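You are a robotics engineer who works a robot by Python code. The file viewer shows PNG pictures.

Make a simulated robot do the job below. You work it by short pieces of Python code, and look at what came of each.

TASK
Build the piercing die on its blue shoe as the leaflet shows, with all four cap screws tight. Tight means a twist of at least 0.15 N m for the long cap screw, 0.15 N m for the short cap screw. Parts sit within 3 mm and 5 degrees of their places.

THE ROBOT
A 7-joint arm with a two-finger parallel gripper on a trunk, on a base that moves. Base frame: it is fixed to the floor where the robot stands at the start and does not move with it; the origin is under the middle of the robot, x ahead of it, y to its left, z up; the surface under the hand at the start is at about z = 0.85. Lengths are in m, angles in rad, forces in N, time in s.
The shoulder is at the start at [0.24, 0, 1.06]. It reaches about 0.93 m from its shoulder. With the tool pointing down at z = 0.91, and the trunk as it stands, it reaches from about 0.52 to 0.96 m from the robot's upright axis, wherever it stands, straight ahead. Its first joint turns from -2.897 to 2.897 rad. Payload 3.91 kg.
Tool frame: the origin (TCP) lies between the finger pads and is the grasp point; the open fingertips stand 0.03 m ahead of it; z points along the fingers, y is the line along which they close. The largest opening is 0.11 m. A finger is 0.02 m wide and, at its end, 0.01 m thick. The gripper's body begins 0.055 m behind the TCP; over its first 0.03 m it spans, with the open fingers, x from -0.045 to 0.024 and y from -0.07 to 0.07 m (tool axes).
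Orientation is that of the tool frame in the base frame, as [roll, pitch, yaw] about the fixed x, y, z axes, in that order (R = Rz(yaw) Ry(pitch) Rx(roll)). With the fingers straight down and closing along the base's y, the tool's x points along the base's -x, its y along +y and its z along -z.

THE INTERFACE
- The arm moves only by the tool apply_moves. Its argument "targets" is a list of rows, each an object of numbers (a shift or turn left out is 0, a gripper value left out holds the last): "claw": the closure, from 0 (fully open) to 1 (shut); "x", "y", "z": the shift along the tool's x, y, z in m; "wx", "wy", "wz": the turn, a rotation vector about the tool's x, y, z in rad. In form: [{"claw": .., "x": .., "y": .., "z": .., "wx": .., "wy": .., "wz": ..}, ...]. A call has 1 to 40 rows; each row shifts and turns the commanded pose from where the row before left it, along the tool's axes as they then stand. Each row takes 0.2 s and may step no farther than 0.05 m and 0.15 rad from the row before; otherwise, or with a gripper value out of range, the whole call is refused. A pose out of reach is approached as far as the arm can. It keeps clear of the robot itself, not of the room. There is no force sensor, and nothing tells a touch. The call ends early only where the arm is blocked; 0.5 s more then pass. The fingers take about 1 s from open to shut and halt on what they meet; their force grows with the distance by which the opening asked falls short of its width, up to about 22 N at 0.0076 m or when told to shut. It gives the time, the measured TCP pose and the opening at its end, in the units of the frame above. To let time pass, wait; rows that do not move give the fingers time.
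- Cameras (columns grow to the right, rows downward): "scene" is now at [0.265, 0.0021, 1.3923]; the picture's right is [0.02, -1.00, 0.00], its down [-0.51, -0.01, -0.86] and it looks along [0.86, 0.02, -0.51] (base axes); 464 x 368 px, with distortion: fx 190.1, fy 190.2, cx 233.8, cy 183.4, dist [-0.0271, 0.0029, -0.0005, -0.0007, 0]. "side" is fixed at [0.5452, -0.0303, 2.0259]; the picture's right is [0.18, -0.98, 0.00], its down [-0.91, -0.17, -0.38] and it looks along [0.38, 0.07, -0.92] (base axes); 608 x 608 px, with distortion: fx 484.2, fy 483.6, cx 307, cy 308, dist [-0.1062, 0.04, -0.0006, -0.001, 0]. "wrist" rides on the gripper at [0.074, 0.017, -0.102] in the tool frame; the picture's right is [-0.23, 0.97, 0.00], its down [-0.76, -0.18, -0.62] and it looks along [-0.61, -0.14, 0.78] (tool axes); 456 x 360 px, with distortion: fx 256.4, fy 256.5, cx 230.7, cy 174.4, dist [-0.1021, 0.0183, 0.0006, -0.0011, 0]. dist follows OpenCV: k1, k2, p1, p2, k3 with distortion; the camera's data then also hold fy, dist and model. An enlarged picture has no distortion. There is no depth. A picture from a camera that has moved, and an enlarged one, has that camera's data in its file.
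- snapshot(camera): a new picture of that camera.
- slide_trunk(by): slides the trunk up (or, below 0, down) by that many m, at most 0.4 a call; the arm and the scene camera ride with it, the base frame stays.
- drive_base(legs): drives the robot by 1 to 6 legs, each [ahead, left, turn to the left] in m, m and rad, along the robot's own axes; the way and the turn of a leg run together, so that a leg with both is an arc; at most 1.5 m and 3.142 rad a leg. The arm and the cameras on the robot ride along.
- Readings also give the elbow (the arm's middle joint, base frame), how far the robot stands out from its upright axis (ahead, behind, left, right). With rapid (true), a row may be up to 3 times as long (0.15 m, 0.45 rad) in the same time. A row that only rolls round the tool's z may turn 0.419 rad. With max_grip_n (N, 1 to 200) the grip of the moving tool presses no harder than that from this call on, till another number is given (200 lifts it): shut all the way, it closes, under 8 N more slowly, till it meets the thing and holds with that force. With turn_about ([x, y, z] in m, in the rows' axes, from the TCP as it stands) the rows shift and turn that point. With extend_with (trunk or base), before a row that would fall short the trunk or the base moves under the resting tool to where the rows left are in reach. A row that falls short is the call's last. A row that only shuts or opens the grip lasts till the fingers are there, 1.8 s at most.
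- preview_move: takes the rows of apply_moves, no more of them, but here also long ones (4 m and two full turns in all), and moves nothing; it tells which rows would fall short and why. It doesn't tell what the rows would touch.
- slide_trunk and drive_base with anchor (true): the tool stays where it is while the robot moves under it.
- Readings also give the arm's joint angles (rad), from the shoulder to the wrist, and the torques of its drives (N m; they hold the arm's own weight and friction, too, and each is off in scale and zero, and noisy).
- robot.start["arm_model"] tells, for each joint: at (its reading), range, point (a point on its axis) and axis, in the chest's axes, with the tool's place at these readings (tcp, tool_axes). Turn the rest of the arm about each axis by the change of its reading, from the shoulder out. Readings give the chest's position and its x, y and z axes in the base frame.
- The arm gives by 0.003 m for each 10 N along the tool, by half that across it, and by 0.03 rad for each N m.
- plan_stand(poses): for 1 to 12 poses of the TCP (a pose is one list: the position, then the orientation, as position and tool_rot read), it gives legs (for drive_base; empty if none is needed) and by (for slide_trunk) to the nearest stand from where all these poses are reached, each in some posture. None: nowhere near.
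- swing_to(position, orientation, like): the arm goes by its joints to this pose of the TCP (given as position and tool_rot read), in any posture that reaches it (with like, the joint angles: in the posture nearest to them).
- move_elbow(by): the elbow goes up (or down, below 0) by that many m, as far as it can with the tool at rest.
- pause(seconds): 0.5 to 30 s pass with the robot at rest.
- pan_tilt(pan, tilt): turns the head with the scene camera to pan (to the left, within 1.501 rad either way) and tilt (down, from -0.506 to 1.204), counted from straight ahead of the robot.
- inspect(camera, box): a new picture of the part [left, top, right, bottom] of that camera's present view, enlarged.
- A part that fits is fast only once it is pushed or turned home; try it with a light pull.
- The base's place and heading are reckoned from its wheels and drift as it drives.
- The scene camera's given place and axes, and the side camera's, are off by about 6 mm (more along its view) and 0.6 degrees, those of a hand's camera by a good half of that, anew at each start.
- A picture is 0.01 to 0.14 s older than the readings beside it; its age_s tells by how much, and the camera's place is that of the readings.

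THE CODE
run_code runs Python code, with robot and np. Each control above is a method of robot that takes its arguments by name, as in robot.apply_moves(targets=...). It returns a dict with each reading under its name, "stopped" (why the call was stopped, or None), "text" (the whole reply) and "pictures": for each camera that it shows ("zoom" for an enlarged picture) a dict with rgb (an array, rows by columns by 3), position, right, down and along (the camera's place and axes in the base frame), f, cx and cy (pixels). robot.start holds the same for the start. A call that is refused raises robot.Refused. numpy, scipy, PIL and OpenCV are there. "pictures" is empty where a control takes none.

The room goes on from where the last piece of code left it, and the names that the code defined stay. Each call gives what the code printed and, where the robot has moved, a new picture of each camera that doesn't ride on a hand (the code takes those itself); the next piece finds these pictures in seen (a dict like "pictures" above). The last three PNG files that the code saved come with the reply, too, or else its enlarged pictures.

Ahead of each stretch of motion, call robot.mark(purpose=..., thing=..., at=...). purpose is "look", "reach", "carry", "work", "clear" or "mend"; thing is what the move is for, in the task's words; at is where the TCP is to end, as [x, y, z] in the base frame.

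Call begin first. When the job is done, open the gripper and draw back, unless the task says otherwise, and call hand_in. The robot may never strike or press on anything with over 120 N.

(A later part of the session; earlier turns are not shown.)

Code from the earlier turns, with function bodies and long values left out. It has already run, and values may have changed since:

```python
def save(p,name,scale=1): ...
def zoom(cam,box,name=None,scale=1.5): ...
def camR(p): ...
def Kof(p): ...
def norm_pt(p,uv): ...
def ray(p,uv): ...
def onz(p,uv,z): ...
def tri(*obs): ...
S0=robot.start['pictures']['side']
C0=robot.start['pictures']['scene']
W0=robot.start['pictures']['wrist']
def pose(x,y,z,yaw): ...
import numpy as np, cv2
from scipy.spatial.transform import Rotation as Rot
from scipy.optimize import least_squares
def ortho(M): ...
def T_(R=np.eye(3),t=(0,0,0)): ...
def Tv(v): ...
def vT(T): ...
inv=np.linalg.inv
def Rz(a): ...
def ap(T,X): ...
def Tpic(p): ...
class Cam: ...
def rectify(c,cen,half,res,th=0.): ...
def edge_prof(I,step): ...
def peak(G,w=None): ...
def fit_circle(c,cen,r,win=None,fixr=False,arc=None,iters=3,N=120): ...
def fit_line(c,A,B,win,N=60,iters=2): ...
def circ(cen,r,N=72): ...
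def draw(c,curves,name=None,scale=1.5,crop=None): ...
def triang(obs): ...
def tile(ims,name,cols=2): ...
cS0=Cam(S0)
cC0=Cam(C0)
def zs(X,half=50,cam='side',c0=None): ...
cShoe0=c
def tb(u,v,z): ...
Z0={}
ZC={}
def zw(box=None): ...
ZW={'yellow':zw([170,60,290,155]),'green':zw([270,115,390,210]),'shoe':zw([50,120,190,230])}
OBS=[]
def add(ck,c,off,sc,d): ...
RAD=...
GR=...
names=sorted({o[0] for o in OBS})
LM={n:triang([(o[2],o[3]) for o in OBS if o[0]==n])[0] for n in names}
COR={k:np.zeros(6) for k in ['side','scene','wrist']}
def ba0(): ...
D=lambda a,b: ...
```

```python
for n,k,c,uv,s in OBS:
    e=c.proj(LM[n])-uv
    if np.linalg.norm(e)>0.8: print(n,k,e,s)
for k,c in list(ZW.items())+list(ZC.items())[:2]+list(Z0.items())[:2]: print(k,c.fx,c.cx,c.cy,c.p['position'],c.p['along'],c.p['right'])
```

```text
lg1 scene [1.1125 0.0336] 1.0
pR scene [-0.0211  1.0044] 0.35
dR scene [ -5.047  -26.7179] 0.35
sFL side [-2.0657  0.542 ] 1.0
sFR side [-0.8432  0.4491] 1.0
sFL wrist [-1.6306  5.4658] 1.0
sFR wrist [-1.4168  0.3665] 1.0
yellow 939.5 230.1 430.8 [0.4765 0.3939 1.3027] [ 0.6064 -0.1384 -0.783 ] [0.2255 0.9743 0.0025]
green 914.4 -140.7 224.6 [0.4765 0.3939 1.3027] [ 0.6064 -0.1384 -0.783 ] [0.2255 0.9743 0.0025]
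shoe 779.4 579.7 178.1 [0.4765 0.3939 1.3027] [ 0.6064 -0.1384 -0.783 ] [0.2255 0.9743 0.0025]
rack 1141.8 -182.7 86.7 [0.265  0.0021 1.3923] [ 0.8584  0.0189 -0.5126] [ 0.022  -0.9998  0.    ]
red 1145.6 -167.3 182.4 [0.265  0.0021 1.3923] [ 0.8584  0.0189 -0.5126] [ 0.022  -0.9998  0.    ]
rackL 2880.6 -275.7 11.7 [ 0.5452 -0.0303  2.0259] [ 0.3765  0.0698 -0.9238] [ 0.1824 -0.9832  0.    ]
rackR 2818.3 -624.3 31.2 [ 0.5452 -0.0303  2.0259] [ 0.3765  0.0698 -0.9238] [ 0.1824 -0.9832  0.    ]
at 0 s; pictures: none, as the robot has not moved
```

```python
OBS=[o for o in OBS if not ((o[0]=='dR') or (o[0]=='sFL' and o[1]=='wrist'))]
names=sorted({o[0] for o in OBS}); GR[5].remove('dR'); LM.pop('dR')
ba0()
for o in OBS: o[2].T=Tpic(o[2].p)@Tv(COR[o[1]])
for c in list(Z0.values())+[cS0,cShoe0]: c.T=Tpic(c.p)@Tv(COR['side'])
for c in list(ZC.values())+[cC0]: c.T=Tpic(c.p)@Tv(COR['scene'])
d=LM['pL']-LM['pR']; TH=np.arctan2(-d[0],d[1]); O=(LM['pL']+LM['pR'])/2
TS=T_(Rz(TH),O); print(TH,O)
for n in names: print(n,np.round(ap(inv(TS),LM[n])*1000,1),end='; ')
print(D('pL','pR'),D('y1','y3'),D('y1','y2'),D('gsF','gsN'),D('rFL','rFR'),D('rFL','rBL'),D('sBL','sBR'),D('sBL','sFL'))
def sh(X): return np.round(ap(inv(TS),X)*1000,1)
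def vert(c,uv,xy):
    o=c.T[:3,3];d=c.dirn(np.array(uv,float));t=((np.array(xy[:2])-o[:2])@d[:2])/(d[:2]@d[:2]);return o+t*d
print('rack bottom',sh(vert(ZC['rack'],np.array([186,780])/2.4,LM['rFL'])),'shoe bottom',sh(vert(ZC['shoeR'],(1224-928,651-374),LM['sFR'])))
zt=O[2]-.032
print('leaf',sh(cS0.onz((268,286),zt)),sh(cS0.onz((428,295),zt)))
for uvs,uvc in [((267,178),(203,131)),((449,189),(284,131))]:
    X,e=triang([(cS0,uvs),(cC0,uvc)]);print('leaftop',sh(X),e)
print('edge',sh(cS0.onz((310,462),zt)),sh(cS0.onz((528,467),zt)),'back',sh(cS0.onz((100,215),zt)),sh(cS0.onz((500,228),zt)))
print('legs',sh(cC0.onz((132,366),0)),sh(cC0.onz((311,339),0)))
print('silver',sh(Z0['far2'].onz((966-608,961-608),zt+.017)),'fspring',sh(Z0['far2'].onz((899-608,802-608),LM['nspr'][2])),'black',sh(Z0['black'].onz((302,903-608),zt+.017)))
for a,b in [((873-608,87),(625/2.4,76/2.4)),((1062-608,94),(865/2.4,66/2.4))]:
    X,e=triang([(Z0['rackR'],a),(ZC['rack'],b)]);print('handle',sh(X),e)
```

```text
rms 0.28178225105201365 {'side': array([ 0.0028,  0.0015,  0.0046, -0.0045, -0.0018, -0.0002]), 'scene': array([-0.0007, -0.0016, -0.0063, -0.0075, -0.0044, -0.0086]), 'wrist': array([ 0.0006, -0.    ,  0.0008, -0.0003, -0.0054, -0.0013])}
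0.14423070658441411 [0.7656 0.0554 0.8868]
A1 [448.5 412.1 -24.8]; A2 [424.7 414.8 -24.8]; B1 [296.6 279.5 -24.8]; B2 [294.3 255.8 -24.8]; d1 [ -71.2 -415.2  -23. ]; d2 [ -95.  -418.3  -23. ]; d3 [ -55.5 -535.8  -22.9]; d4 [ -79.2 -538.9  -22.9]; db [ -74.7 -481.   -23. ]; dg [ -71.4 -506.7  -23. ]; ds [ -78.9 -449.4  -23. ]; dw1 [  69.6 -248.7   19.2]; dw2 [  69.6 -298.6   19.2]; gF [314.8 450.9 -18.6]; gN [119.7 443.9 -18.6]; gb [221.2 447.5 -18.6]; gg [247.1 448.4 -18.6]; gold [482.3 337.4 -16.4]; gs [189.4 446.4 -18.6]; gsF [273.  449.4 -18.6]; gsN [161.5 445.4 -18.6]; holder [ 169.5 -419.1   34.1]; lg1 [  69.4 -447.8   17.6]; lg2 [ 118.9 -447.3   17.6]; nspr [ 39.  421.3  19.3]; pL [-0.  97.6  0. ]; pR [ -0.  -97.6  -0. ]; pb [ 119.8 -298.8   25. ]; pg [ 119.6 -248.8   25. ]; post1 [ 169.2 -249.    93.5]; post2 [ 169.1 -298.5   93.5]; ps [ 119.8 -348.7   25. ]; rBL [ 189.1 -224.5  -14.6]; rBR [ 189.6 -473.2  -14.6]; rFL [  50.1 -223.9  -14.6]; rFR [  50.3 -473.1  -14.6]; redF [ 357.3 -436.7  -16.6]; redN [ 245.9 -430.7  -16.6]; sBL [ 54.4 134.2  -0. ]; sBR [  54.6 -134.6   -0. ]; sFL [-54.3 133.9  -0. ]; sFR [ -54.4 -133.9   -0. ]; sh1 [  69.4 -347.8    3.3]; sh2 [  68.9 -397.6    3.3]; shank [ 301.  -433.1   11.2]; y1 [-47.1 361.7 -24.6]; y2 [-71.  362.2 -24.6]; y3 [-49.7 240.2 -24.6]; y4 [-73.6 240.7 -24.6]; yb [-60.3 305.2 -24.6]; yg [-59.7 331.1 -24.6]; ys [-60.9 273.3 -24.6]; 195.25455877201517 121.50907918778734 23.90047035942077 111.58667598151166 249.18542401736863 138.97085406259094 268.7817905218595 108.72614249592742
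rack bottom [  49.6 -224.9  -32.3] shoe bottom [ -54.6 -134.7  -34.6]
leaf [306.  71. -32.] [ 296.8 -353.9  -32. ]
leaftop [449.3  63.7 241. ] [0.0006 0.0006]
leaftop [ 444.3 -352.7  231.7] [0.0015 0.0015]
edge [-139.9  -57.6  -32. ] [-138.4 -572.9  -32. ] back [514.  574.8 -32. ] [ 514.9 -574.9  -32. ]
legs [ -99.1  532.8 -886.8] [ -89.4 -509.4 -886.8]
silver [400.7 146.2 -15. ] fspring [461.3 177.4  19.3] black [193.2 -72.  -15. ]
handle [ 175.9 -381.8  118.1] [0.0001 0.0001]
handle [ 175.2 -455.9  117.8] [0.0015 0.0015]
at 0 s; pictures: none, as the robot has not moved
```

```python
a=zs([1.25,0.55,0.92],70); b=zs([1.25,0.62,0.92],50,'scene',cC0); a2=zs([1.38,-0.45,0.92],70); b2=zs([1.38,-0.45,0.92],50,'scene',cC0)
for c in (a,a2): c.T=Tpic(c.p)@Tv(COR['side'])
for c in (b,b2): c.T=Tpic(c.p)@Tv(COR['scene'])
tile([a.rgb,b.rgb,a2.rgb,b2.rgb],'a.png')
zoom('side',[270,255,310,295],'b.png',1.5)
```

```text
at 0 s; pictures: a.png, b.png
```

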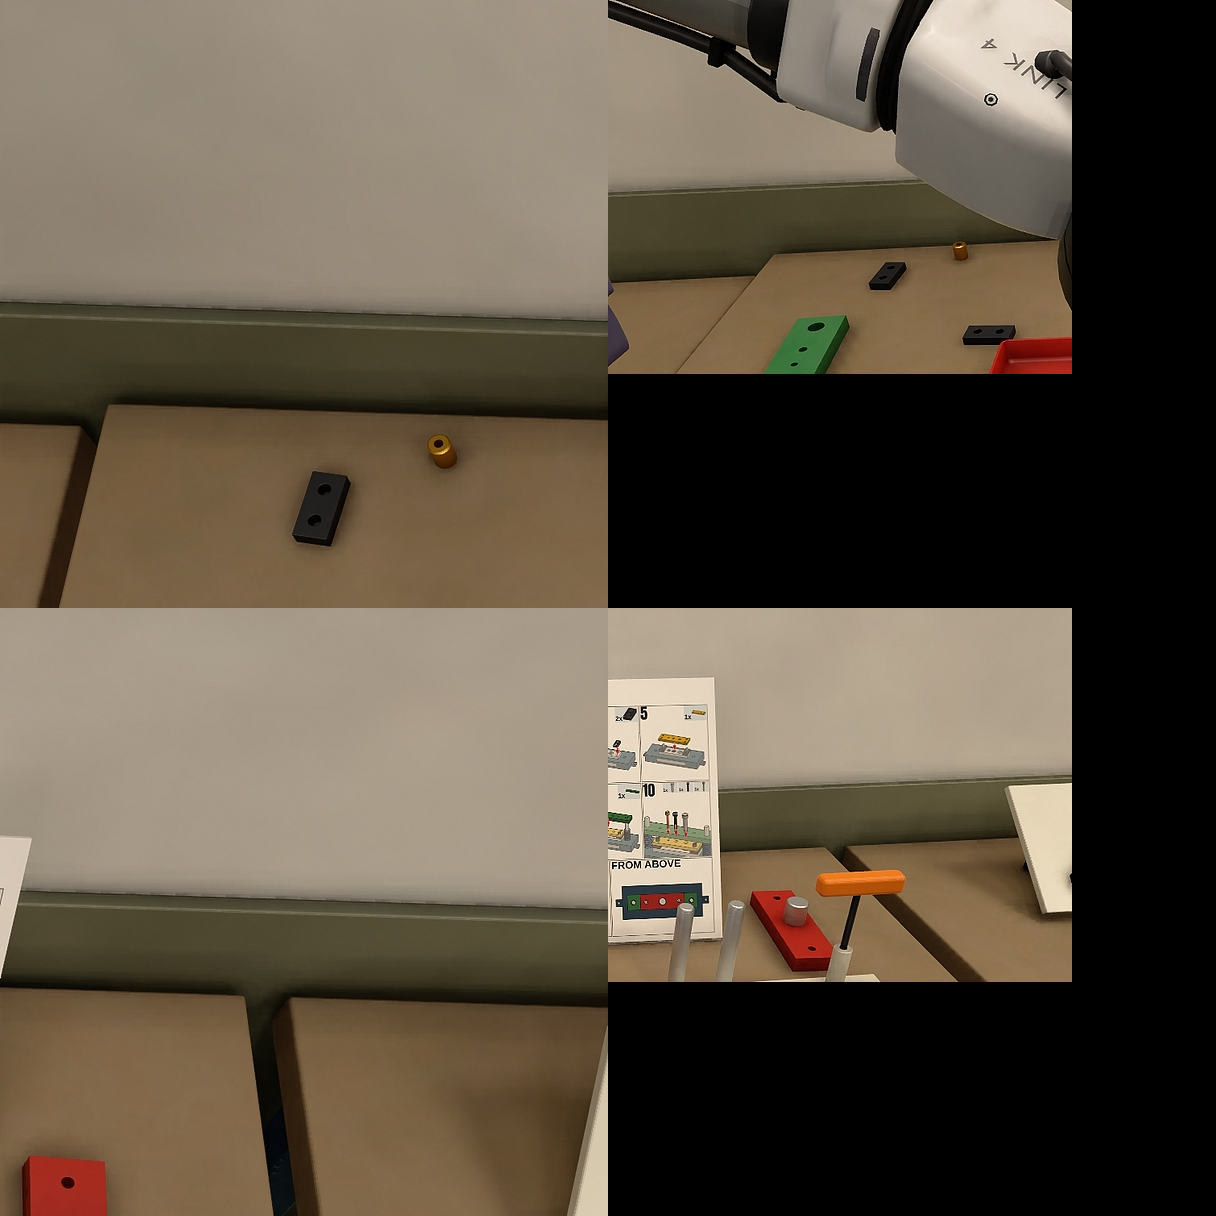

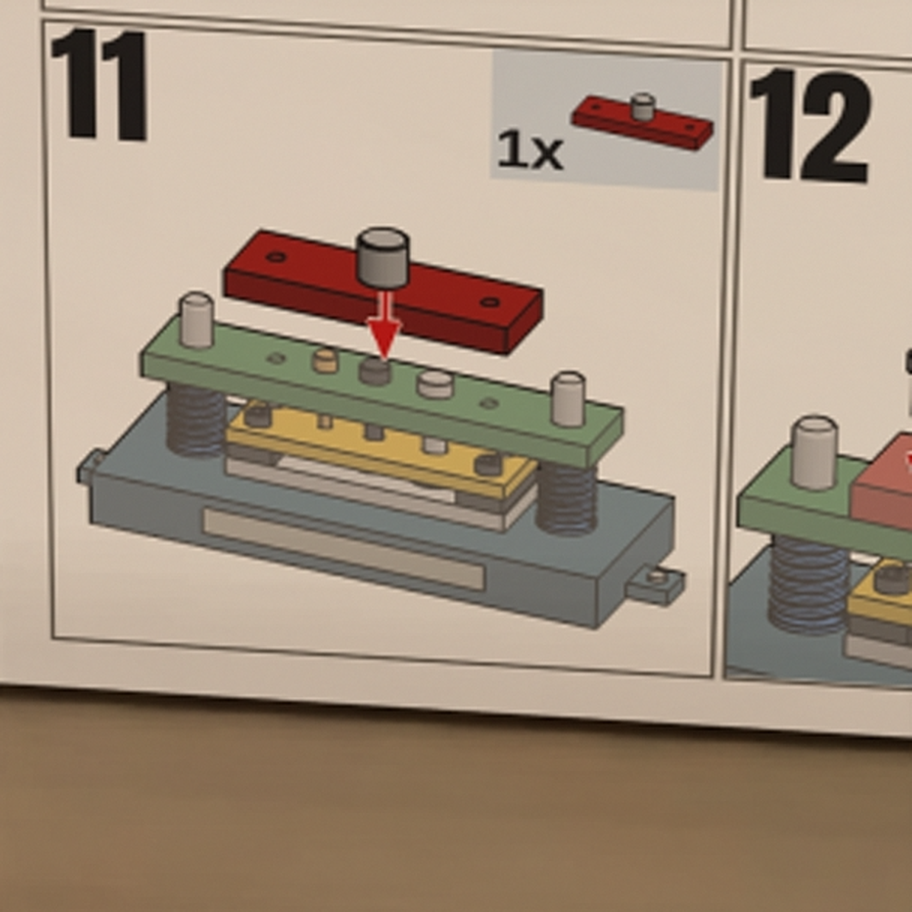

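```python
def uz(pairs):
    A=[];B=[]
    for c,uv in pairs:
        o=ap(inv(TS),c.T[:3,3]);d=TS[:3,:3].T@c.dirn(np.array(uv,float));n=np.array([d[2],-d[0]]);A.append(n);B.append(n@o[[0,2]])
    return np.linalg.solve(A,B)*1000
print('rail back',uz([(a,(300,310)),(b,(200,184))]),uz([(a2,(300,899-608)),(b2,(900-608,780-608))]))
print('rail front',uz([(a,(300,324)),(b,(200,189))]),uz([(a2,(300,912-608)),(b2,(900-608,785-608))]))
AM=robot.start['arm_model']
q0=np.array(AM['at']);QR=np.array(AM['range']);PT=np.array(AM['point']);AX=np.array(AM['axis']);AX/=np.linalg.norm(AX,axis=1)[:,None]
T0=T_(ortho(np.array(AM['tool_axes']).T),AM['tcp'])
def fk(q,full=False):
    T=np.eye(4);pts=[];axs=[]
    for i in range(7):
        pts.append(ap(T,PT[i]));axs.append(T[:3,:3]@AX[i])
        R=cv2.Rodrigues(AX[i]*(q[i]-q0[i]))[0];T=T@T_(R,PT[i]-R@PT[i])
    T=T@T0
    return (T,np.array(pts),np.array(axs)) if full else T
def ik(Tg,qi,ez=None,n=60):
    q=np.array(qi,float)
    for it in range(n):
        T,P,A=fk(q,True);e=np.r_[Tg[:3,3]-T[:3,3],cv2.Rodrigues(Tg[:3,:3]@T[:3,:3].T)[0].ravel()*.3]
        J=np.vstack([np.cross(A,T[:3,3]-P).T,A.T*.3])
        if ez is not None:
            j=np.zeros(7);j[:3]=np.cross(A[:3],P[3]-P[:3])[:,2];J=np.vstack([J,.03*j]);e=np.r_[e,.03*(ez-P[3,2])]
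        free=np.ones(7,bool)
        for k in range(3):
            Jf=J*free;dq=Jf.T@np.linalg.solve(Jf@Jf.T+1e-5*np.eye(len(e)),e)
            bad=((q<=QR[:,0]+1e-6)&(dq<0))|((q>=QR[:,1]-1e-6)&(dq>0))
            if not bad.any():break
            free&=~bad
        m=np.abs(dq).max()
        q=np.clip(q+dq*min(1,.25/max(m,1e-9)),QR[:,0],QR[:,1])
        if m<1e-4:break
    T,P,A=fk(q,True)
    return q,np.linalg.norm(Tg[:3,3]-T[:3,3])+.3*np.linalg.norm(cv2.Rodrigues(Tg[:3,:3]@T[:3,:3].T)[0]),P
def Rdown(psi): return np.array([[np.cos(psi),np.sin(psi),0],[np.sin(psi),-np.cos(psi),0],[0,0,-1]])
def Tt(u,v,z,psi): # tool pose in the shoe frame; mm, deg; z is the FINGERTIP height
    return T_(Rdown(np.radians(psi)),[u/1000,v/1000,z/1000+.03])
def chest_s(su,sv,hd,dz=0): # chest frame in shoe frame from shoulder place
    R=Rz(np.radians(hd));return T_(R,np.array([su/1000,sv/1000,1.0608+dz-O[2]])-R@[.1,0,0])
def test(st,items):
    Tc=chest_s(*st)
    for n,(u,v,z,psi) in items.items():
        Tg=inv(Tc)@Tt(u,v,z,psi); qi=q0.copy(); qi[0]=-(np.arctan2(Tg[1,3],Tg[0,3]-.1)-0.85)
        hd=np.arctan2(Tg[1,3],Tg[0,3]-.1)+.6; qi[6]=np.clip((hd-np.arctan2(Tg[1,0],Tg[0,0])+np.pi)%(2*np.pi)-np.pi,-2.9,2.9)
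        q,e,P=ik(Tg,qi,ez=.12)
        print(f'{n:8s} err {e*1000:5.1f} q',np.round(q,2),'elbow',np.round(ap(Tc,P[3])*1000),'r',round(np.hypot(Tg[0,3]-.1,Tg[1,3]),3))
test((-195,280,0),dict(gold=(484,338,-31,90),gold180=(484,338,-31,180),gold150=(484,338,-31,150),goldup=(484,338,30,150),silver=(402,147,-31,90),black=(194,-72,-31,90),dw2=(70,-300,0,90),dL=(12,61,10,90),dLup=(12,61,80,90),g=(0,30,1,90),g180=(0,30,1,180),g150=(0,30,1,150),spA=(438,415,-31,90)))
```

```text
rail back [538.7369  49.5968] [536.6505  52.8738]
rail front [529.8164  46.7919] [529.451   48.5954]
gold     err   0.0 q [ 0.15  1.99 -2.57  0.87 -0.55  1.24 -1.26] elbow [145. 249. 293.] r 0.681
gold180  err   0.0 q [ 0.15  1.99 -2.57  0.87 -0.55  1.24 -2.83] elbow [145. 249. 293.] r 0.681
gold150  err   0.0 q [ 0.15  1.99 -2.57  0.87 -0.55  1.24 -2.31] elbow [145. 249. 293.] r 0.681
goldup   err   0.0 q [ 0.25  1.97 -2.21  0.83 -0.84  1.43 -2.23] elbow [142. 225. 294.] r 0.681
silver   err   0.0 q [ 0.81  1.95 -2.02  1.32 -1.07  1.27 -1.22] elbow [ 63.  57. 294.] r 0.612
black    err   0.0 q [ 1.56  1.94 -1.82  1.71 -1.23  1.29 -1.51] elbow [-156.  -59.  294.] r 0.525
dw2      err   0.0 q [ 1.67  1.95 -2.01  1.16 -1.04  1.36 -2.22] elbow [-195.  -61.  294.] r 0.638
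dL       err   0.0 q [ 2.09  1.9  -1.43  2.45 -1.26  1.4  -1.22] elbow [-334.  -32.  294.] r 0.301
dLup     err   0.0 q [ 2.1   1.88 -1.21  2.38 -1.1   1.58 -1.23] elbow [-337.  -30.  294.] r 0.301
g        err   0.0 q [ 2.16  1.9  -1.48  2.41 -1.28  1.38 -1.33] elbow [-353.  -22.  294.] r 0.317
g180     err  65.5 q [ 2.25  2.16 -1.6   2.35 -1.04  1.11  3.  ] elbow [-356.   26.  374.] r 0.317
g150     err   0.0 q [ 2.16  1.9  -1.48  2.41 -1.28  1.38 -2.38] elbow [-353.  -22.  294.] r 0.317
spA      err   0.0 q [ 0.24  1.97 -2.18  1.12 -0.92  1.26 -0.93] elbow [142. 227. 294.] r 0.647
at 0 s; pictures: none, as the robot has not moved
```

```python
g=Cam(zoom('scene',[0,40,150,210]));g.T=Tpic(g.p)@Tv(COR['scene'])
def Tread(r): return T_(Rot.from_euler('xyz',r['tool_rot']).as_matrix(),r['position'])
Tn=Tread(robot.start)
def box(T,x,y,z):
    P=np.array([[x[0],y[0],z],[x[1],y[0],z],[x[1],y[1],z],[x[0],y[1],z],[x[0],y[0],z]]);return ap(T,P)
draw(g,[box(Tn,(-.045,.024),(-.07,.07),-.055),box(Tn,(-.01,.01),(.055,.065),.03),box(Tn,(-.01,.01),(-.055,-.065),.03)]+[(circ(ap(Tn,[0,0,z]),.05),(255,0,0)) for z in(-.1,-.135,-.205)]+[ap(Tn,[.074,.017,-.102])],'a.png',2.2)
g=Cam(zoom('side',[0,390,130,520]));g.T=Tpic(g.p)@Tv(COR['side'])
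draw(g,[box(Tn,(-.045,.024),(-.07,.07),-.055)]+[(circ(ap(Tn,[0,0,z]),.05),(255,0,0)) for z in(-.205,)]+[ap(Tn,[.074,.017,-.102])],'b.png',1.4)
print(inv(Tn)@Tpic(W0))
```

```text
[[-0.2261 -0.763  -0.6056  0.0731]
 [ 0.9741 -0.179  -0.1383  0.0181]
 [-0.0029 -0.6212  0.7837 -0.1013]
 [ 0.      0.      0.      1.    ]]
at 0 s; pictures: a.png, b.png
```

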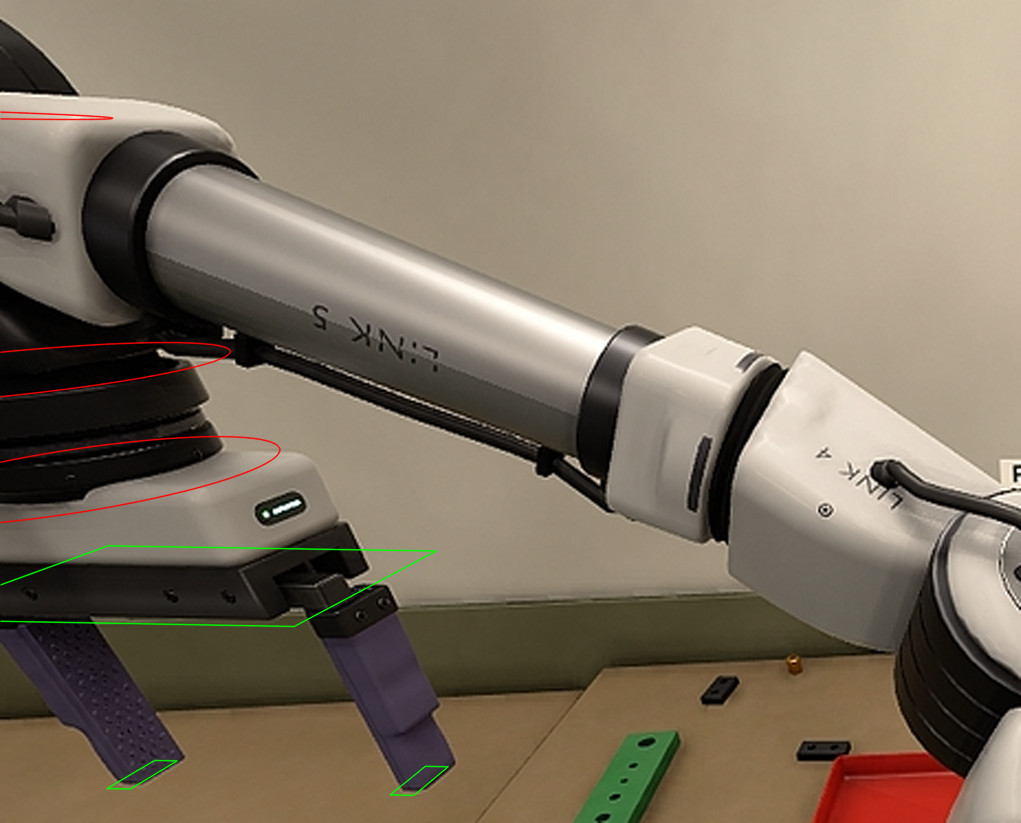

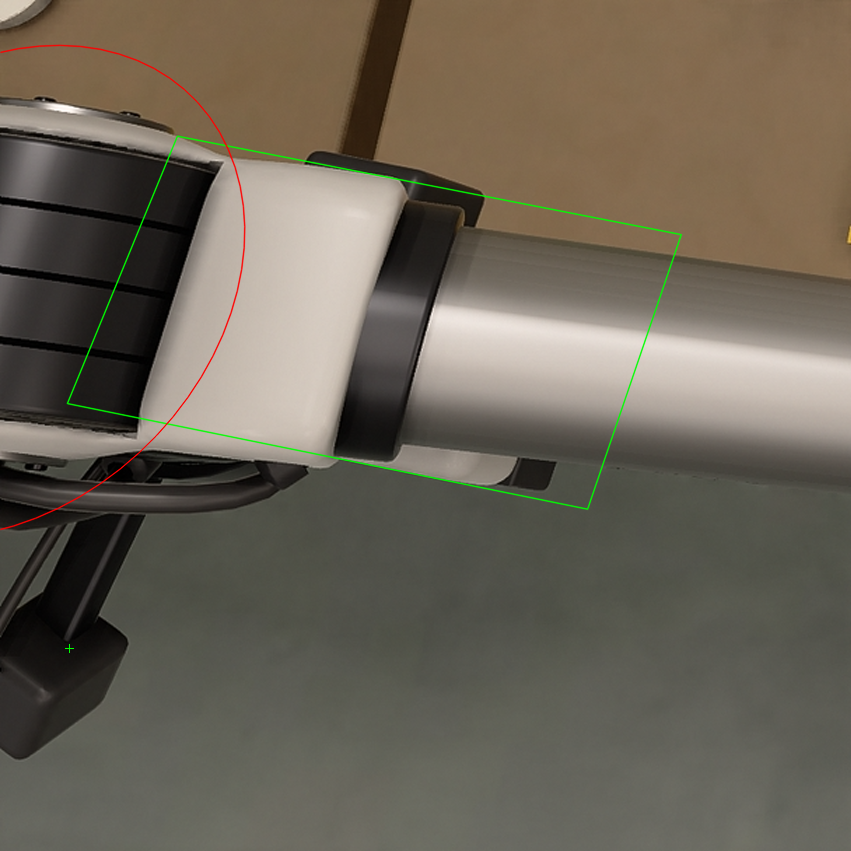

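```python
import time
open('mot.py','w').write('''
def Tp(p):
    """p=(u,v,z,psi,tilt): FINGERTIP place in the shoe frame, mm and degrees -> tool pose in shoe frame"""
    u,v,z,psi,tl=p[:5]
    R=Rdown(np.radians(psi))@Rot.from_euler('y',-np.radians(tl)).as_matrix()
    return T_(R,np.array([u,v,z])/1000-R[:,2]*.03)
def curve(p0,wps,blend):
    P=[np.array(p0,float)]+[np.array(w[:5],float) for w in wps]; V=[w[5] if len(w)>5 and w[5] else 48 for w in wps]
    pts=[];vs=[];seg=[]
    def line(a,b,v,k):
        for t in np.linspace(0,1,80,endpoint=False): pts.append(a+(b-a)*t);vs.append(v);seg.append(k)
    cur=P[0]
    for i in range(1,len(P)):
        if i<len(P)-1:
            l1=np.linalg.norm((P[i]-P[i-1])[:3])+1e-9;l2=np.linalg.norm((P[i+1]-P[i])[:3])+1e-9
            bl=blend[i-1] if isinstance(blend,(list,tuple)) else blend
            b=min(bl,l1*(.95 if i==1 else .5),l2*(.95 if i==len(P)-2 else .5))
            a=P[i]+(P[i-1]-P[i])*b/l1;c=P[i]+(P[i+1]-P[i])*b/l2
            line(cur,a,V[i-1],i-1)
            for t in np.linspace(0,1,40,endpoint=False):
                pts.append((1-t)**2*a+2*t*(1-t)*P[i]+t*t*c);vs.append(min(V[i-1]*(1-t)+V[i]*t,max(12,b*.9)));seg.append(i-1 if t<.5 else i)
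            cur=c
        else: line(cur,P[i],V[i-1],i-1)
    pts.append(P[-1]);vs.append(V[-1]);seg.append(len(wps)-1)
    pts=np.array(pts);vs=np.array(vs,float);d=np.diff(pts,axis=0)
    ds=np.maximum(np.maximum(np.linalg.norm(d[:,:3],axis=1)+np.abs(d[:,4])*.55,np.linalg.norm(d[:,3:],axis=1)*48/8.3),1e-9)
    acc=20.;v=vs.copy();v[0]=min(v[0],3);v[-1]=min(v[-1],3)
    for i in range(len(ds)): v[i+1]=min(v[i+1],np.sqrt(v[i]**2+2*acc*ds[i]))
    for i in range(len(ds)-1,-1,-1): v[i]=min(v[i],np.sqrt(v[i+1]**2+2*acc*ds[i]))
    t=np.r_[0,np.cumsum(ds/((v[1:]+v[:-1])/2))];n=max(1,int(np.ceil(t[-1]-1e-6)));tt=np.linspace(0,t[-1],n+1)[1:]
    out=np.stack([np.interp(tt,t,pts[:,k]) for k in range(5)],1);sg=np.array(seg)[np.clip(np.searchsorted(t,tt)-1,0,len(seg)-1)]
    return out,sg
def rows_of(Tstart,Ts):
    rows=[];T=Tstart
    for Tn in Ts:
        v=vT(inv(T)@Tn);rows.append(dict(zip(['x','y','z','wx','wy','wz'],map(float,v))));T=Tn
    return rows
def claw(w): return float(np.clip(1-w/110.,0,1))
''')
exec(open('mot.py').read())
print(Tp((0,0,0,180,15)))
# hypothetical stand
def base_for(su,sv): return (ap(TS,[su/1000,sv/1000,0])-np.array([.2412,0,0]))[:2]
bA=base_for(-230,205);print(bA)
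def prev(poses,b,dz=0):
    Ts=[T_(np.eye(3),[-b[0],-b[1],-dz])@TS@Tp(p) for p in poses]
    Tst=Tread(robot.start)
    r=robot.preview_move(targets=rows_of(Tst,Ts));return r['text']
for dz in (0,-.04):
  print(dz,prev([(400,338,80,180,15),(484,338,-28,180,15),(400,338,60,180,15),(100,100,60,90,15),(0,30,1,45,15),(0,30,60,45,0),(402,147,60,90,0),(402,147,-26,90,0),(402,147,60,90,0),(0,-28,1,90,0),(70,-300,0,90,0),(12,61,80,90,0),(12,61,10,90,0)],bA,dz))
  print(dz,prev([(100,100,80,90,0),(0,-300,80,0,0),(-75,-479,-31,-83,0),(-30,-200,60,0,0),(0,0,1,90,0),(437,413,30,90,0),(437,413,-31,90,0),(0,61,60,90,0),(0,61,11,90,0)],bA,dz))
```

```text
[[-0.9659  0.      0.2588 -0.0078]
 [ 0.      1.     -0.      0.    ]
 [-0.2588  0.     -0.9659  0.029 ]
 [ 0.      0.      0.      1.    ]]
[0.2673 0.2252]
0 every row is in reach
0 every row is in reach
-0.04 every row is in reach
-0.04 every row is in reach
at 0 s; pictures: scene, side
```

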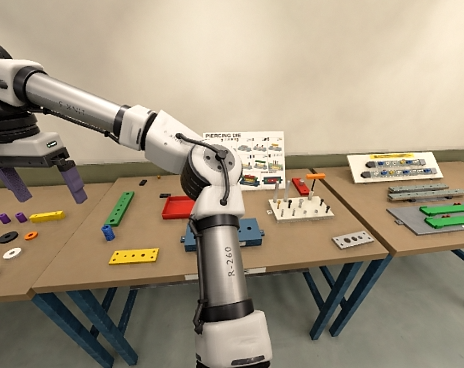

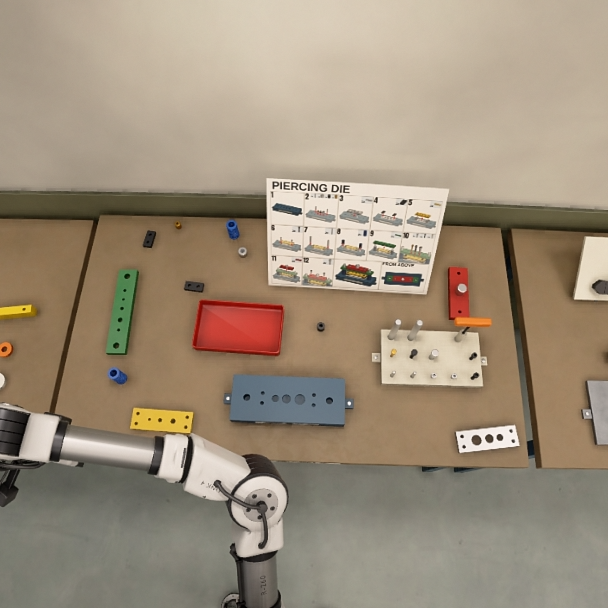

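```python
robot.mark(purpose='reach',thing='gold die button',at=[0.817,0.601,1.2015])
r=robot.drive_base(legs=[[0.267,0.225,0.0]]);print(r['text']);RD=r
w=robot.snapshot(camera='wrist');save(w['pictures']['wrist'],'a.png',2);print(w.keys())
print(inv(Tread(r))@Tpic(w['pictures']['wrist']))
```

```text
clock: 2.6
position: [0.8114, 0.6024, 1.2003]
tool_rot: [3.141, -0.001, -3.136]
gripper_width: 0.1098
joint angles: [-0.066, 2.063, -1.178, 1.393, -1.108, 1.998, -1.482]
joint torques: [-0.01, 12.28, 6.28, -2.22, 0.09, 0.01, 0.06]
elbow: [0.8108, 0.2802, 1.2396]
trunk travel left (down, up): [-0.575, 0.107]
robot x, y, heading: [0.2624, 0.2229, 0.005]
stands out: [0.629, 0.34, 0.446, 0.34]
chest position: [0.402, 0.2243, 1.0598]
chest axes: [[1.0, 0.0056, -0.0003], [-0.0056, 1.0, -0.0002], [0.0003, 0.0002, 1.0]]
head pan, tilt: [0.023, 0.538]
dict_keys(['stopped', 'text', 'taken', 'pictures'])
[[-0.2259 -0.7615 -0.6075  0.0753]
 [ 0.9742 -0.1771 -0.1403  0.0188]
 [-0.0007 -0.6235  0.7818 -0.1025]
 [ 0.      0.      0.      1.    ]]
at 3 s; pictures: scene, side, a.png
```

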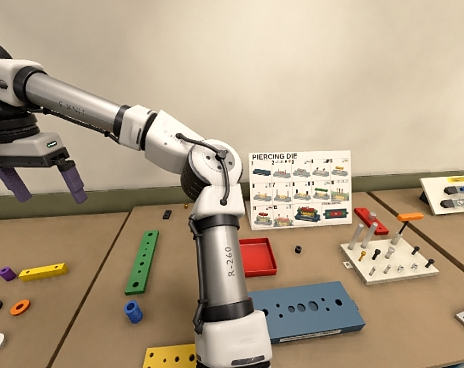

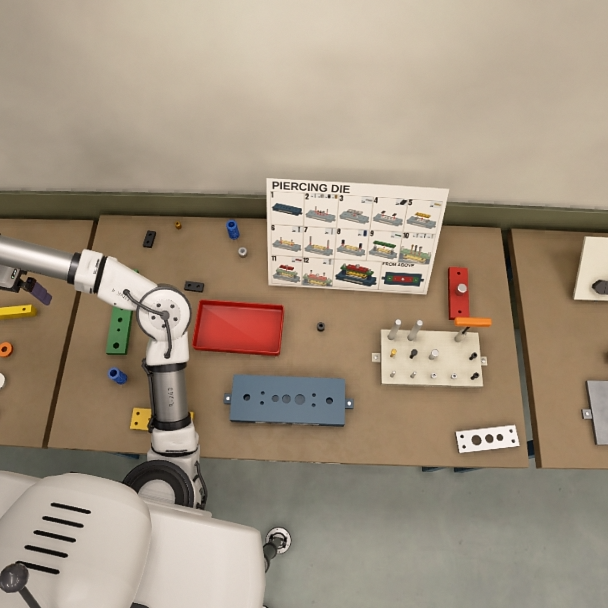

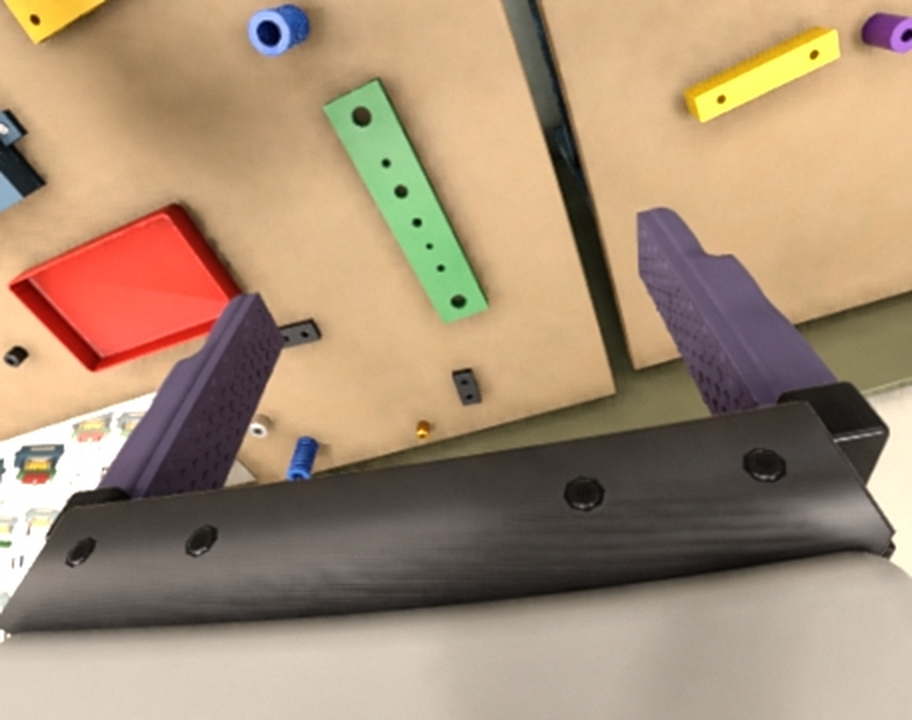

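```python
W1=w['pictures']['wrist'];C1=seen['scene']
A=inv(Tpic(C0))@Tpic(W0);B=inv(Tpic(C1))@Tpic(W1);print(vT(inv(A)@B)*1000)
def Tchest(r): return T_(ortho(np.array(r['chest axes']).T),r['chest position'])
for rr,W,C in((robot.start,W0,C0),(RD,W1,C1)):
    Tf=Tchest(rr)@fk(np.array(rr['joint angles']))
    print(vT(inv(Tf)@Tpic(W)),vT(inv(Tchest(rr))@Tpic(C)),vT(inv(Tf)@Tread(rr))*1000)
print(RD['joint angles'],robot.start['joint angles'],RD['position'],W1['position'])
w2=robot.snapshot(camera='wrist');print(w2['pictures']['wrist']['position'],w2['taken'],w2['text'])
print(seen['side']['position'],seen['side']['right'])
```

```text
[ 0.6944 -0.3094 -0.812  -1.0334 -1.1328 -0.468 ]
[ 0.0752  0.0186 -0.1009 -0.4794 -0.6016  1.7242] [ 0.1238  0.0023  0.3315 -1.6081  1.5731 -0.8929] [ 1.9046  0.289   0.2065  1.8742 -1.942   1.1953]
[ 0.0742  0.019  -0.1023 -0.479  -0.6033  1.7239] [ 0.1253  0.0018  0.3324 -1.6081  1.5731 -0.8929] [-1.0637  0.0571  0.2049  0.4882 -0.244   1.7955]
[-0.066, 2.063, -1.178, 1.393, -1.108, 1.998, -1.482] [-0.066, 2.063, -1.178, 1.393, -1.108, 1.998, -1.482] [0.8114, 0.6024, 1.2003] [0.7361 0.6207 1.3029]
[0.7361 0.6207 1.3029]  taken
[ 0.5452 -0.0303  2.0259] [ 0.1824 -0.9832  0.    ]
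at 3 s; pictures: none, as the robot has not moved
```

```python
open('vis.py','w').write('''
from scipy.sparse import lil_matrix
def find_circle(c,cen,r,search=.005,arc=None,**kw):
    cen=np.array(cen,float);px=c.px(cen)
    if search>0:
        st=max(px,search/14);g=np.arange(-search,search+st/2,st);A,B=np.meshgrid(g,g,indexing='ij')
        th=np.linspace(0,2*np.pi,32,endpoint=False) if arc is None else np.linspace(arc[0],arc[1],32)
        e=np.stack([np.cos(th),np.sin(th),0*th],-1);C=cen+np.stack([A,B,0*A],-1).reshape(-1,1,3);dl=max(1.5*px,st)
        Gd=np.nan_to_num(np.linalg.norm(c.samp(C+e*(r+dl))-c.samp(C+e*(r-dl)),axis=-1))
        sc=np.sqrt(Gd).mean(1);cen=C[sc.argmax(),0]
    return fit_circle(c,cen,r,win=kw.pop('win',max(3*px,.0005)),arc=arc,**kw)
class View:
    """one resting pose of a camera; zooms are taken while the robot still stands there"""
    def __init__(s,kind,p=None):
        s.kind=kind;s.stand=STAND if kind!='side' else 0
        s.p=p if p is not None else robot.snapshot(camera=kind)['pictures'][kind]
        s.Trep=Tpic(s.p);s.noise=np.zeros(6);s.obs={};s.cams=[Cam(s.p)];s.curves=[];s.update()
        s.cmd=None if kind!='wrist' else globals().get('TC',np.eye(4)).copy()
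    def pose(s): return inv(Gm(s.stand))@s.Trep@Tv(s.noise)@Tv(COR[s.kind])
    def update(s,T=None):
        s.T=s.pose() if T is None else T
        for c in s.cams: c.T=s.T
    def zoom(s,X,mag=4):
        c0=s.cams[0];H,W=c0.rgb.shape[:2];u,v=c0.proj(np.asarray(X,float));hu,hv=W/2/mag,H/2/mag
        u=np.clip(u,hu,W-hu);v=np.clip(v,hv,H-hv)
        c=Cam(robot.inspect(camera=s.kind,box=[float(u-hu),float(v-hv),float(u+hu),float(v+hv)])['pictures']['zoom'],s.T);s.cams.append(c);return c
    def best(s,X,r,mag=None):
        pts=circ(X,r*1.15+.002,12);H,W=s.cams[0].rgb.shape[:2]
        if np.any(((pts-s.T[:3,3])@s.T[:3,2])<.02) or np.abs(s.cams[0].nrm(pts)).max()>1.5: return None
        def ins(c):
            uv=c.proj(pts);h,w=c.rgb.shape[:2];return np.all((uv>2)&(uv<[w-3,h-3]))
        uv=s.cams[0].proj(np.asarray(X,float))
        if not(3<uv[0]<W-3 and 3<uv[1]<H-3): return None
        ok=[c for c in s.cams[1:] if ins(c)]
        if ok: return max(ok,key=lambda c:c.fx)
        e=np.ptp(s.cams[0].proj(pts),axis=0)
        return s.zoom(X,mag or float(np.clip(min(W/e[0],H/e[1])*.7,1.5,5.5)))
    def see(s,names,search=.004,minin=.6,quiet=False,arcs={}):
        out={}
        for n in names:
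            X,r=MAP[n],RAD[n];c=s.best(X,r+search*.7)
            if c is None: continue
            f=find_circle(c,X,r,search,arc=arcs.get(n))
            if f and f['inl']>=minin and abs(f['r']-r)<max(.0004,.04*r):
                s.obs[n]=(c.nrm(f['c']),max(.3/c.fx,.00004/np.linalg.norm(X-s.T[:3,3]))/f['inl']**2);out[n]=f
                if not quiet: print(f"{n}: d={np.round((f['c']-X)[:2]*1000,2)} D={f['r']*2000:.2f} in={f['inl']:.2f}",end=' | ')
            elif not quiet: print(n,'FAIL',None if not f else (round(f['inl'],2),round(f['r']*2000,1)),end=' | ')
        if not quiet: print()
        return out
    def pnp(s,names=None,sp=.0015,sr=.0015,show=True):
        names=[n for n in (names or s.obs) if n in s.obs];T0=inv(Gm(s.stand))@s.Trep@Tv(COR[s.kind])
        def f(x):
            T=T0@Tv(x);r=[x[:3]/sp,x[3:]/sr]
            for n in names:
                Y=(MAP[n]-T[:3,3])@T[:3,:3];r.append((Y[:2]/Y[2]-s.obs[n][0])/s.obs[n][1])
            return np.concatenate(r)
        o=least_squares(f,np.zeros(6),x_scale=.001,loss='soft_l1',f_scale=2);s.update(T0@Tv(o.x))
        if show: print('pnp',len(names),'shift',np.round((s.T[:3,3]-T0[:3,3])*1000,2),'rot',np.round(o.x[3:]*1000,1),'res',np.round(np.sqrt(np.mean(o.fun[6:]**2)),2))
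        return s.T
    def tool(s): return s.T@inv(XN@Tv(COR['wrist']))
def Gm(k): return T_(Rz(GS[k][2]),[GS[k][0],GS[k][1],GZ[0]])
def bundle(views,show=True):
    cnt={}
    for v in views:
        for n in v.obs: cnt[n]=cnt.get(n,0)+1
    ln=[n for n in cnt if n not in FIX and cnt[n]>1];ks=sorted(GS);ck=['side','scene','wrist']
    i0=19+3*len(ks);i1=i0+6*len(views);li={n:i1+3*i for i,n in enumerate(ln)}
    x0=np.r_[np.concatenate([COR[k] for k in ck]),GZ,np.concatenate([GS[k] for k in ks]),np.concatenate([v.noise for v in views]),np.concatenate([MAP[n] for n in ln])]
    vn=[[n for n in v.obs if n in FIX or n in li] for v in views]
    On=[np.array([v.obs[n][0] for n in ns]).reshape(-1,2) for v,ns in zip(views,vn)];Sg=[np.array([v.obs[n][1] for n in ns]).reshape(-1,1) for v,ns in zip(views,vn)]
    def f(x):
        L=lambda n:x[li[n]:li[n]+3] if n in li else MAP[n];r=[];TC_={k:Tv(x[6*i:6*i+6]) for i,k in enumerate(ck)}
        Gi={k:inv(T_(Rz(x[21+3*j]),[x[19+3*j],x[20+3*j],x[18]])) for j,k in enumerate(ks)}
        for i,v in enumerate(views):
            if not vn[i]: continue
            T=Gi[v.stand]@v.Trep@Tv(x[i0+6*i:i0+6*i+6])@TC_[v.kind];Y=(np.array([L(n) for n in vn[i]])-T[:3,3])@T[:3,:3]
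            r.append(((Y[:,:2]/Y[:,2:]-On[i])/Sg[i]).ravel())
        for i,v in enumerate(views): r.append(x[i0+6*i:i0+6*i+6]/(np.array([1,1,1,1.5,1.5,1.5])*dict(side=1e-6,scene=.0006,wrist=.0006)[v.kind]))
        for i,k in enumerate(ck): r.append(x[6*i:6*i+6]/(np.array([.003,.003,.006,.006,.006,.006])*(.55 if k=='wrist' else 1)))
        for g in GR:
            zz=np.array([L(n)[2] for n in g if n in li])
            if len(zz)>1: r.append((zz-zz.mean())/.00003)
        for a,b,dd in DIST:
            if a in li and b in li: r.append([(np.linalg.norm(L(a)-L(b))-dd)/.00005])
        for a,b,dd in ZREL:
            if a in li and b in li: r.append([(L(a)[2]-L(b)[2]-dd)/.00005])
        r+=EXTRA(x)
        return np.concatenate(r)
    o=least_squares(f,x0,x_scale=.001,loss='soft_l1',f_scale=2,max_nfev=15);x=o.x
    for i,k in enumerate(ck): COR[k]=x[6*i:6*i+6].copy()
    GZ[0]=x[18]
    for j,k in enumerate(ks): GS[k]=x[19+3*j:22+3*j].copy()
    for n in ln: MAP[n]=x[li[n]:li[n]+3].copy()
    k=0;rr=[]
    for i,v in enumerate(views):
        v.noise=x[i0+6*i:i0+6*i+6].copy();v.update();m=2*len(vn[i]);e=o.fun[k:k+m].reshape(-1,2);k+=m
        rr.append(round(float(np.sqrt(np.mean(e**2))),2) if m else 0)
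        if show:
            for n,ee in zip(vn[i],e):
                if np.linalg.norm(ee)>4: print('  outlier',i,v.kind,n,np.round(ee,1))
    cov=np.linalg.pinv(o.jac.T@o.jac);sd=np.sqrt(np.diag(cov))
    if show: print('res',rr);print('wrist',np.round(COR['wrist']*1000,2),'+-',np.round(sd[12:18]*1000,2));print('G',{k:np.round(g,4) for k,g in GS.items()},'z',round(GZ[0],4),'+-',round(sd[18]*1000,2))
    return {n:sd[li[n]:li[n]+3] for n in ln}
''')
exec(open('vis.py').read())
EXTRA=lambda x:[]
MAP={n:ap(inv(TS),LM[n])*1.0039 for n in LM}
FIX={}
for n,(u,v,D_) in dict(pL=(0,98,16.75),pR=(0,-98,16.75),dL=(12,61,8.75),dR=(12,-61,8.75),sL=(-12,61,8.75),sR=(-12,-61,8.75),hg=(0,30,16.9),hb=(0,4,20.9),hs=(0,-28,24.9)).items():
    MAP[n]=np.array([u,v,0])/1000.;RAD[n]=D_/2000;FIX[n]=1
RAD.update(nspr=.0148,gsF=.0041,gsN=.0041,gg=.0033,gb=.0048,gs=.0063,gF=.0083,gN=.0083,y1=.0042,y2=.0042,y3=.0042,y4=.0042,yg=.0033,yb=.0048,ys=.0063)
DIST=[('gF','gN',.196),('y1','y3',.122),('y2','y4',.122),('d1','d3',.122),('d2','d4',.122),('gsF','gsN',.112),('redF','redN',.112)];ZREL=[]
GS={0:np.array([O[0],O[1],TH]),1:np.array([O[0],O[1],TH])};GZ=np.array([O[2]])
STAND=0
VS=View('side',S0);VC0=View('scene',C0);VW0=View('wrist',W0)
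for n,k,c,uv,s in OBS:
    {'side':VS,'scene':VC0,'wrist':VW0}[k].obs[n]=(c.p2n(uv),s/c.fx)
for n in FIX:
    c=Z0['shoeL'] if MAP[n][1]>0.01 else Z0['shoeR'];c=Cam(c.p,VS.T);f=find_circle(c,MAP[n],RAD[n],.002);VS.obs[n]=(c.nrm(f['c']),.25/c.fx);print(n,np.round(f['c']*1000,2),round(f['r']*2000,2))
STAND=1
VC1=View('scene');VC1.see(list(FIX)+['gF','gN','gs','gsN','gb','gsF','y3','ys','redN','redF'],search=.009)
VW1=View('wrist');VW1.see(['gF','gN','gs','gsN','gb','gg','gsF','y3','nspr','A1','A2','B1'],search=.009)
VIEWS=[VS,VC0,VW0,VC1,VW1]
```

```text
pL [ 0.   97.66  0.  ] 16.65
pR [ -0.02 -97.58   0.  ] 16.7
dL [11.97 60.82  0.  ] 8.76
dR [ 11.93 -60.71   0.  ] 8.77
sL [-11.96  60.84   0.  ] 8.72
sR [-11.99 -60.72   0.  ] 8.78
hg [-0.03 29.94  0.  ] 16.79
hb [-0.07  4.03  0.  ] 20.78
hs [ -0.09 -27.84   0.  ] 24.77
pL: d=[3.72 3.75] D=16.54 in=0.71 | pR: d=[4.8 4.6] D=16.47 in=1.00 | dL: d=[3.87 3.98] D=8.61 in=1.00 | dR: d=[4.57 4.51] D=8.58 in=1.00 | sL: d=[3.94 3.87] D=8.62 in=1.00 | sR: d=[4.63 4.38] D=8.56 in=1.00 | hg: d=[4.02 4.12] D=16.64 in=1.00 | hb: d=[4.21 4.23] D=20.59 in=1.00 | hs: d=[4.39 4.35] D=24.55 in=1.00 | gF: d=[0.5  4.27] D=16.49 in=1.00 | gN: d=[1.32 3.25] D=16.55 in=1.00 | gs: d=[0.93 3.57] D=12.58 in=1.00 | gsN: d=[1.15 3.51] D=8.15 in=1.00 | gb: d=[0.79 3.76] D=9.55 in=1.00 | gsF: d=[0.55 4.07] D=8.17 in=1.00 | y3: d=[ 7.18 -2.09] D=8.00 in=0.79 | ys: d=[2.86 2.82] D=12.59 in=1.00 | redN: d=[5.26 7.38] D=8.54 in=1.00 | redF: d=[4.94 8.07] D=8.39 in=1.00 | 
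gF: d=[0.62 4.2 ] D=16.47 in=1.00 | gN: d=[1.17 3.32] D=16.52 in=1.00 | gs: d=[0.96 3.62] D=12.53 in=1.00 | gsN: d=[1.02 3.49] D=8.14 in=1.00 | gb: d=[0.9  3.73] D=9.48 in=1.00 | gg: d=[0.76 3.92] D=6.52 in=1.00 | gsF: d=[0.7  4.04] D=8.07 in=1.00 | y3: d=[2.44 2.56] D=8.39 in=1.00 | nspr FAIL (np.float64(1.0), np.float64(28.2)) | A1: d=[0.44 4.72] D=8.50 in=1.00 | A2: d=[0.49 4.63] D=8.51 in=1.00 | B1: d=[1.72 4.08] D=8.57 in=1.00 |
at 3 s; pictures: 079_zoom.png, 080_zoom.png, 081_zoom.png
```

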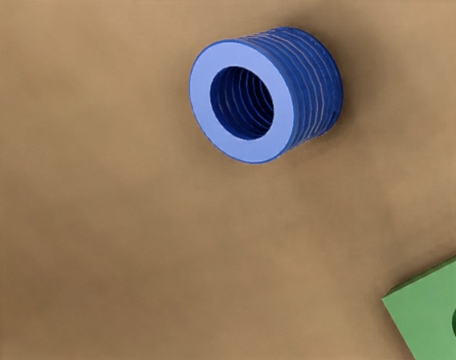

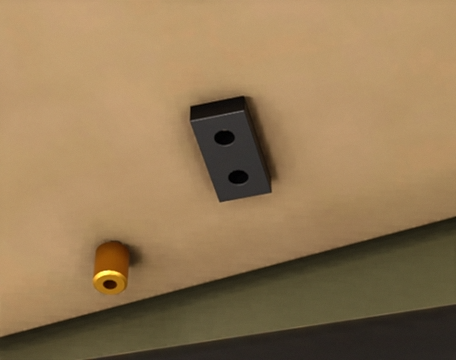

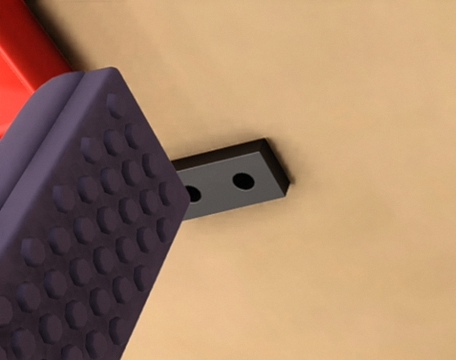

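```python
VC1.obs.pop('y3');VC1.obs.pop('pL')
for v in VIEWS: v.obs.pop('nspr',None); v.obs.pop('gold',None)
t0=time.time();sd=bundle(VIEWS);print(time.time()-t0)
MAP['gold']=np.array([.484,.3385,-.0165]);RAD['gold']=.0034
MAP['silver']=np.array([.4025,.147,-.0165]);RAD['silver']=.0064
MAP['black']=np.array([.194,-.0725,-.0165]);RAD['black']=.0049
MAP['fspr']=np.array([.463,.178,.0194]);RAD['fspr']=RAD['nspr']=.0087
VS.cams+=[Cam(c.p,VS.T) for c in Z0.values()]
VC0.cams+=[Cam(c.p,VC0.T) for c in ZC.values()];VW0.cams+=[Cam(c.p,VW0.T) for c in ZW.values()]
VS.see(['gold','silver','black','fspr','nspr'],.002);VC1.see(['black','nspr'],.002);VW1.see(['gold','nspr','black'],.002);VW0.see(['nspr'],.002)
GR+=[['gold','silver','black'],['nspr','fspr']]
sd=bundle(VIEWS)
for n in ['gold','silver','black','fspr','nspr','A1','y1','d1','gF','redF','dw1','rFL']: print(n,np.round(MAP[n]*1000,2),np.round(sd.get(n,0)*1000,2))
```

```text
res [0.25, 0.33, 0.37, 0.37, 0.28]
wrist [ 0.4  -0.5   1.09 -0.23 -5.53 -0.59] +- [1.39 1.43 2.61 1.42 2.14 2.18]
G {0: array([0.766 , 0.0549, 0.1435]), 1: array([0.7673, 0.0576, 0.1469])} z 0.8851 +- 2.23
1.6172306537628174
gold: d=[-0.13  0.64] D=6.41 in=1.00 | silver: d=[0.23 0.18] D=12.48 in=1.00 | black: d=[ 0.53 -0.03] D=9.47 in=1.00 | fspr: d=[-0.19  0.24] D=17.42 in=1.00 | nspr: d=[-0.24  0.23] D=17.40 in=1.00 | 
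black: d=[ 1.27 -0.85] D=9.49 in=1.00 | nspr: d=[-0.06  0.1 ] D=17.47 in=1.00 | 
gold: d=[ 0.51 -0.99] D=6.25 in=1.00 | nspr: d=[-0.51 -0.52] D=17.39 in=1.00 | black: d=[ 0.69 -2.94] D=9.26 in=1.00 | 
nspr: d=[ 0.21 -0.21] D=17.21 in=1.00 | 
res [0.2, 0.29, 0.15, 0.28, 0.16]
wrist [ 0.9  -0.48  0.83  0.14 -4.72 -0.71] +- [1.43 1.41 2.6  1.27 1.89 2.13]
G {0: array([0.766 , 0.0548, 0.1435]), 1: array([0.7683, 0.059 , 0.1491])} z 0.8853 +- 2.22
gold [482.76 338.47 -14.84] [0.33 0.31 0.4 ]
silver [402.5 147.  -16.5] 0
black [193.92 -72.51 -14.84] [0.19 0.16 0.39]
fspr [463.  178.   19.4] 0
nspr [ 38.8  422.85  20.24] [0.22 0.2  0.41]
A1 [449.99 413.6  -24.99] [0.32 0.32 0.4 ]
y1 [-47.34 363.12 -24.77] [0.21 0.16 0.35]
d1 [ -71.44 -416.92  -23.25] [0.24 0.27 0.5 ]
gF [316.07 452.76 -18.93] [0.25 0.28 0.38]
redF [ 358.48 -438.18  -16.74] [0.39 0.36 0.67]
dw1 [  69.98 -249.74   19.02] [0.52 0.41 0.93]
rFL [  50.33 -224.78  -14.87] [0.48 0.39 0.8 ]
at 3 s; pictures: 082_zoom.png, 083_zoom.png
```

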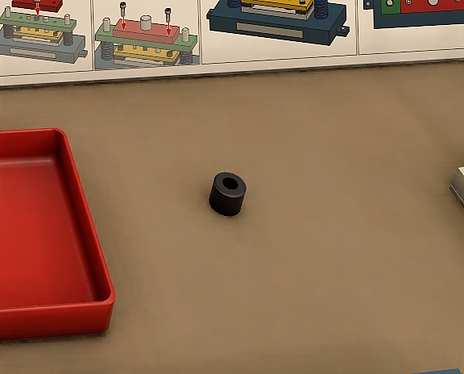

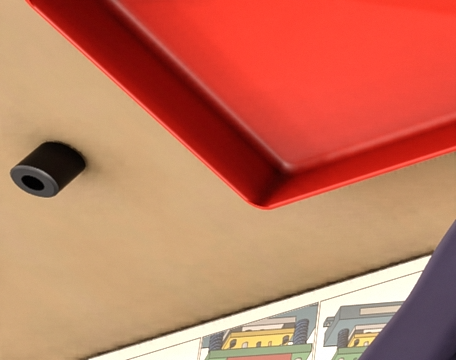

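```python
XN=T_(ortho(np.array([[-0.226,-0.7622,-0.6066],[0.9741,-0.178,-0.1393],[-0.0018,-0.6224,0.7828]])),[0.0742,0.0175,-0.102])
def XC(): return XN@Tv(COR['wrist'])
FING=[]
def fingpics(w,mag=6):
    c0=Cam(robot.snapshot(camera='wrist')['pictures']['wrist'],XC());out=[]
    for sg in(-1,1):
        u,v=c0.proj(np.array([0,sg*(w/2+.003),.024]));hu,hv=228/mag,180/mag
        out.append(Cam(zoom('wrist',[float(u-hu),float(v-hv),float(u+hu),float(v+hv)]),XC()))
    FING.append((w,out));return out
fp=fingpics(.1098)
ims=[draw(c,[box(np.eye(4),(-.01,.01),(sg*.0549,sg*.0649),.03),np.array([[.01,sg*.0549,.03],[.01,sg*.0549,0]]),np.array([[-.01,sg*.0549,.03],[-.01,sg*.0549,0]])],scale=1.6) for c,sg in zip(fp,(-1,1))]
tile(ims,'a.png')
# thickness: bottom edge of the near face of plates
ims=[]
for v,X in((VW1,MAP['A2']),(VW1,MAP['gN']),(VC1,np.array([-.054,-.12,-.01])),(VC1,MAP['black'])):
    c=v.zoom(X,6);ims.append(cv2.resize(c.rgb,None,fx=1.5,fy=1.5,interpolation=cv2.INTER_CUBIC))
tile(ims,'b.png')
```

```text
at 3 s; pictures: a.png, b.png
```

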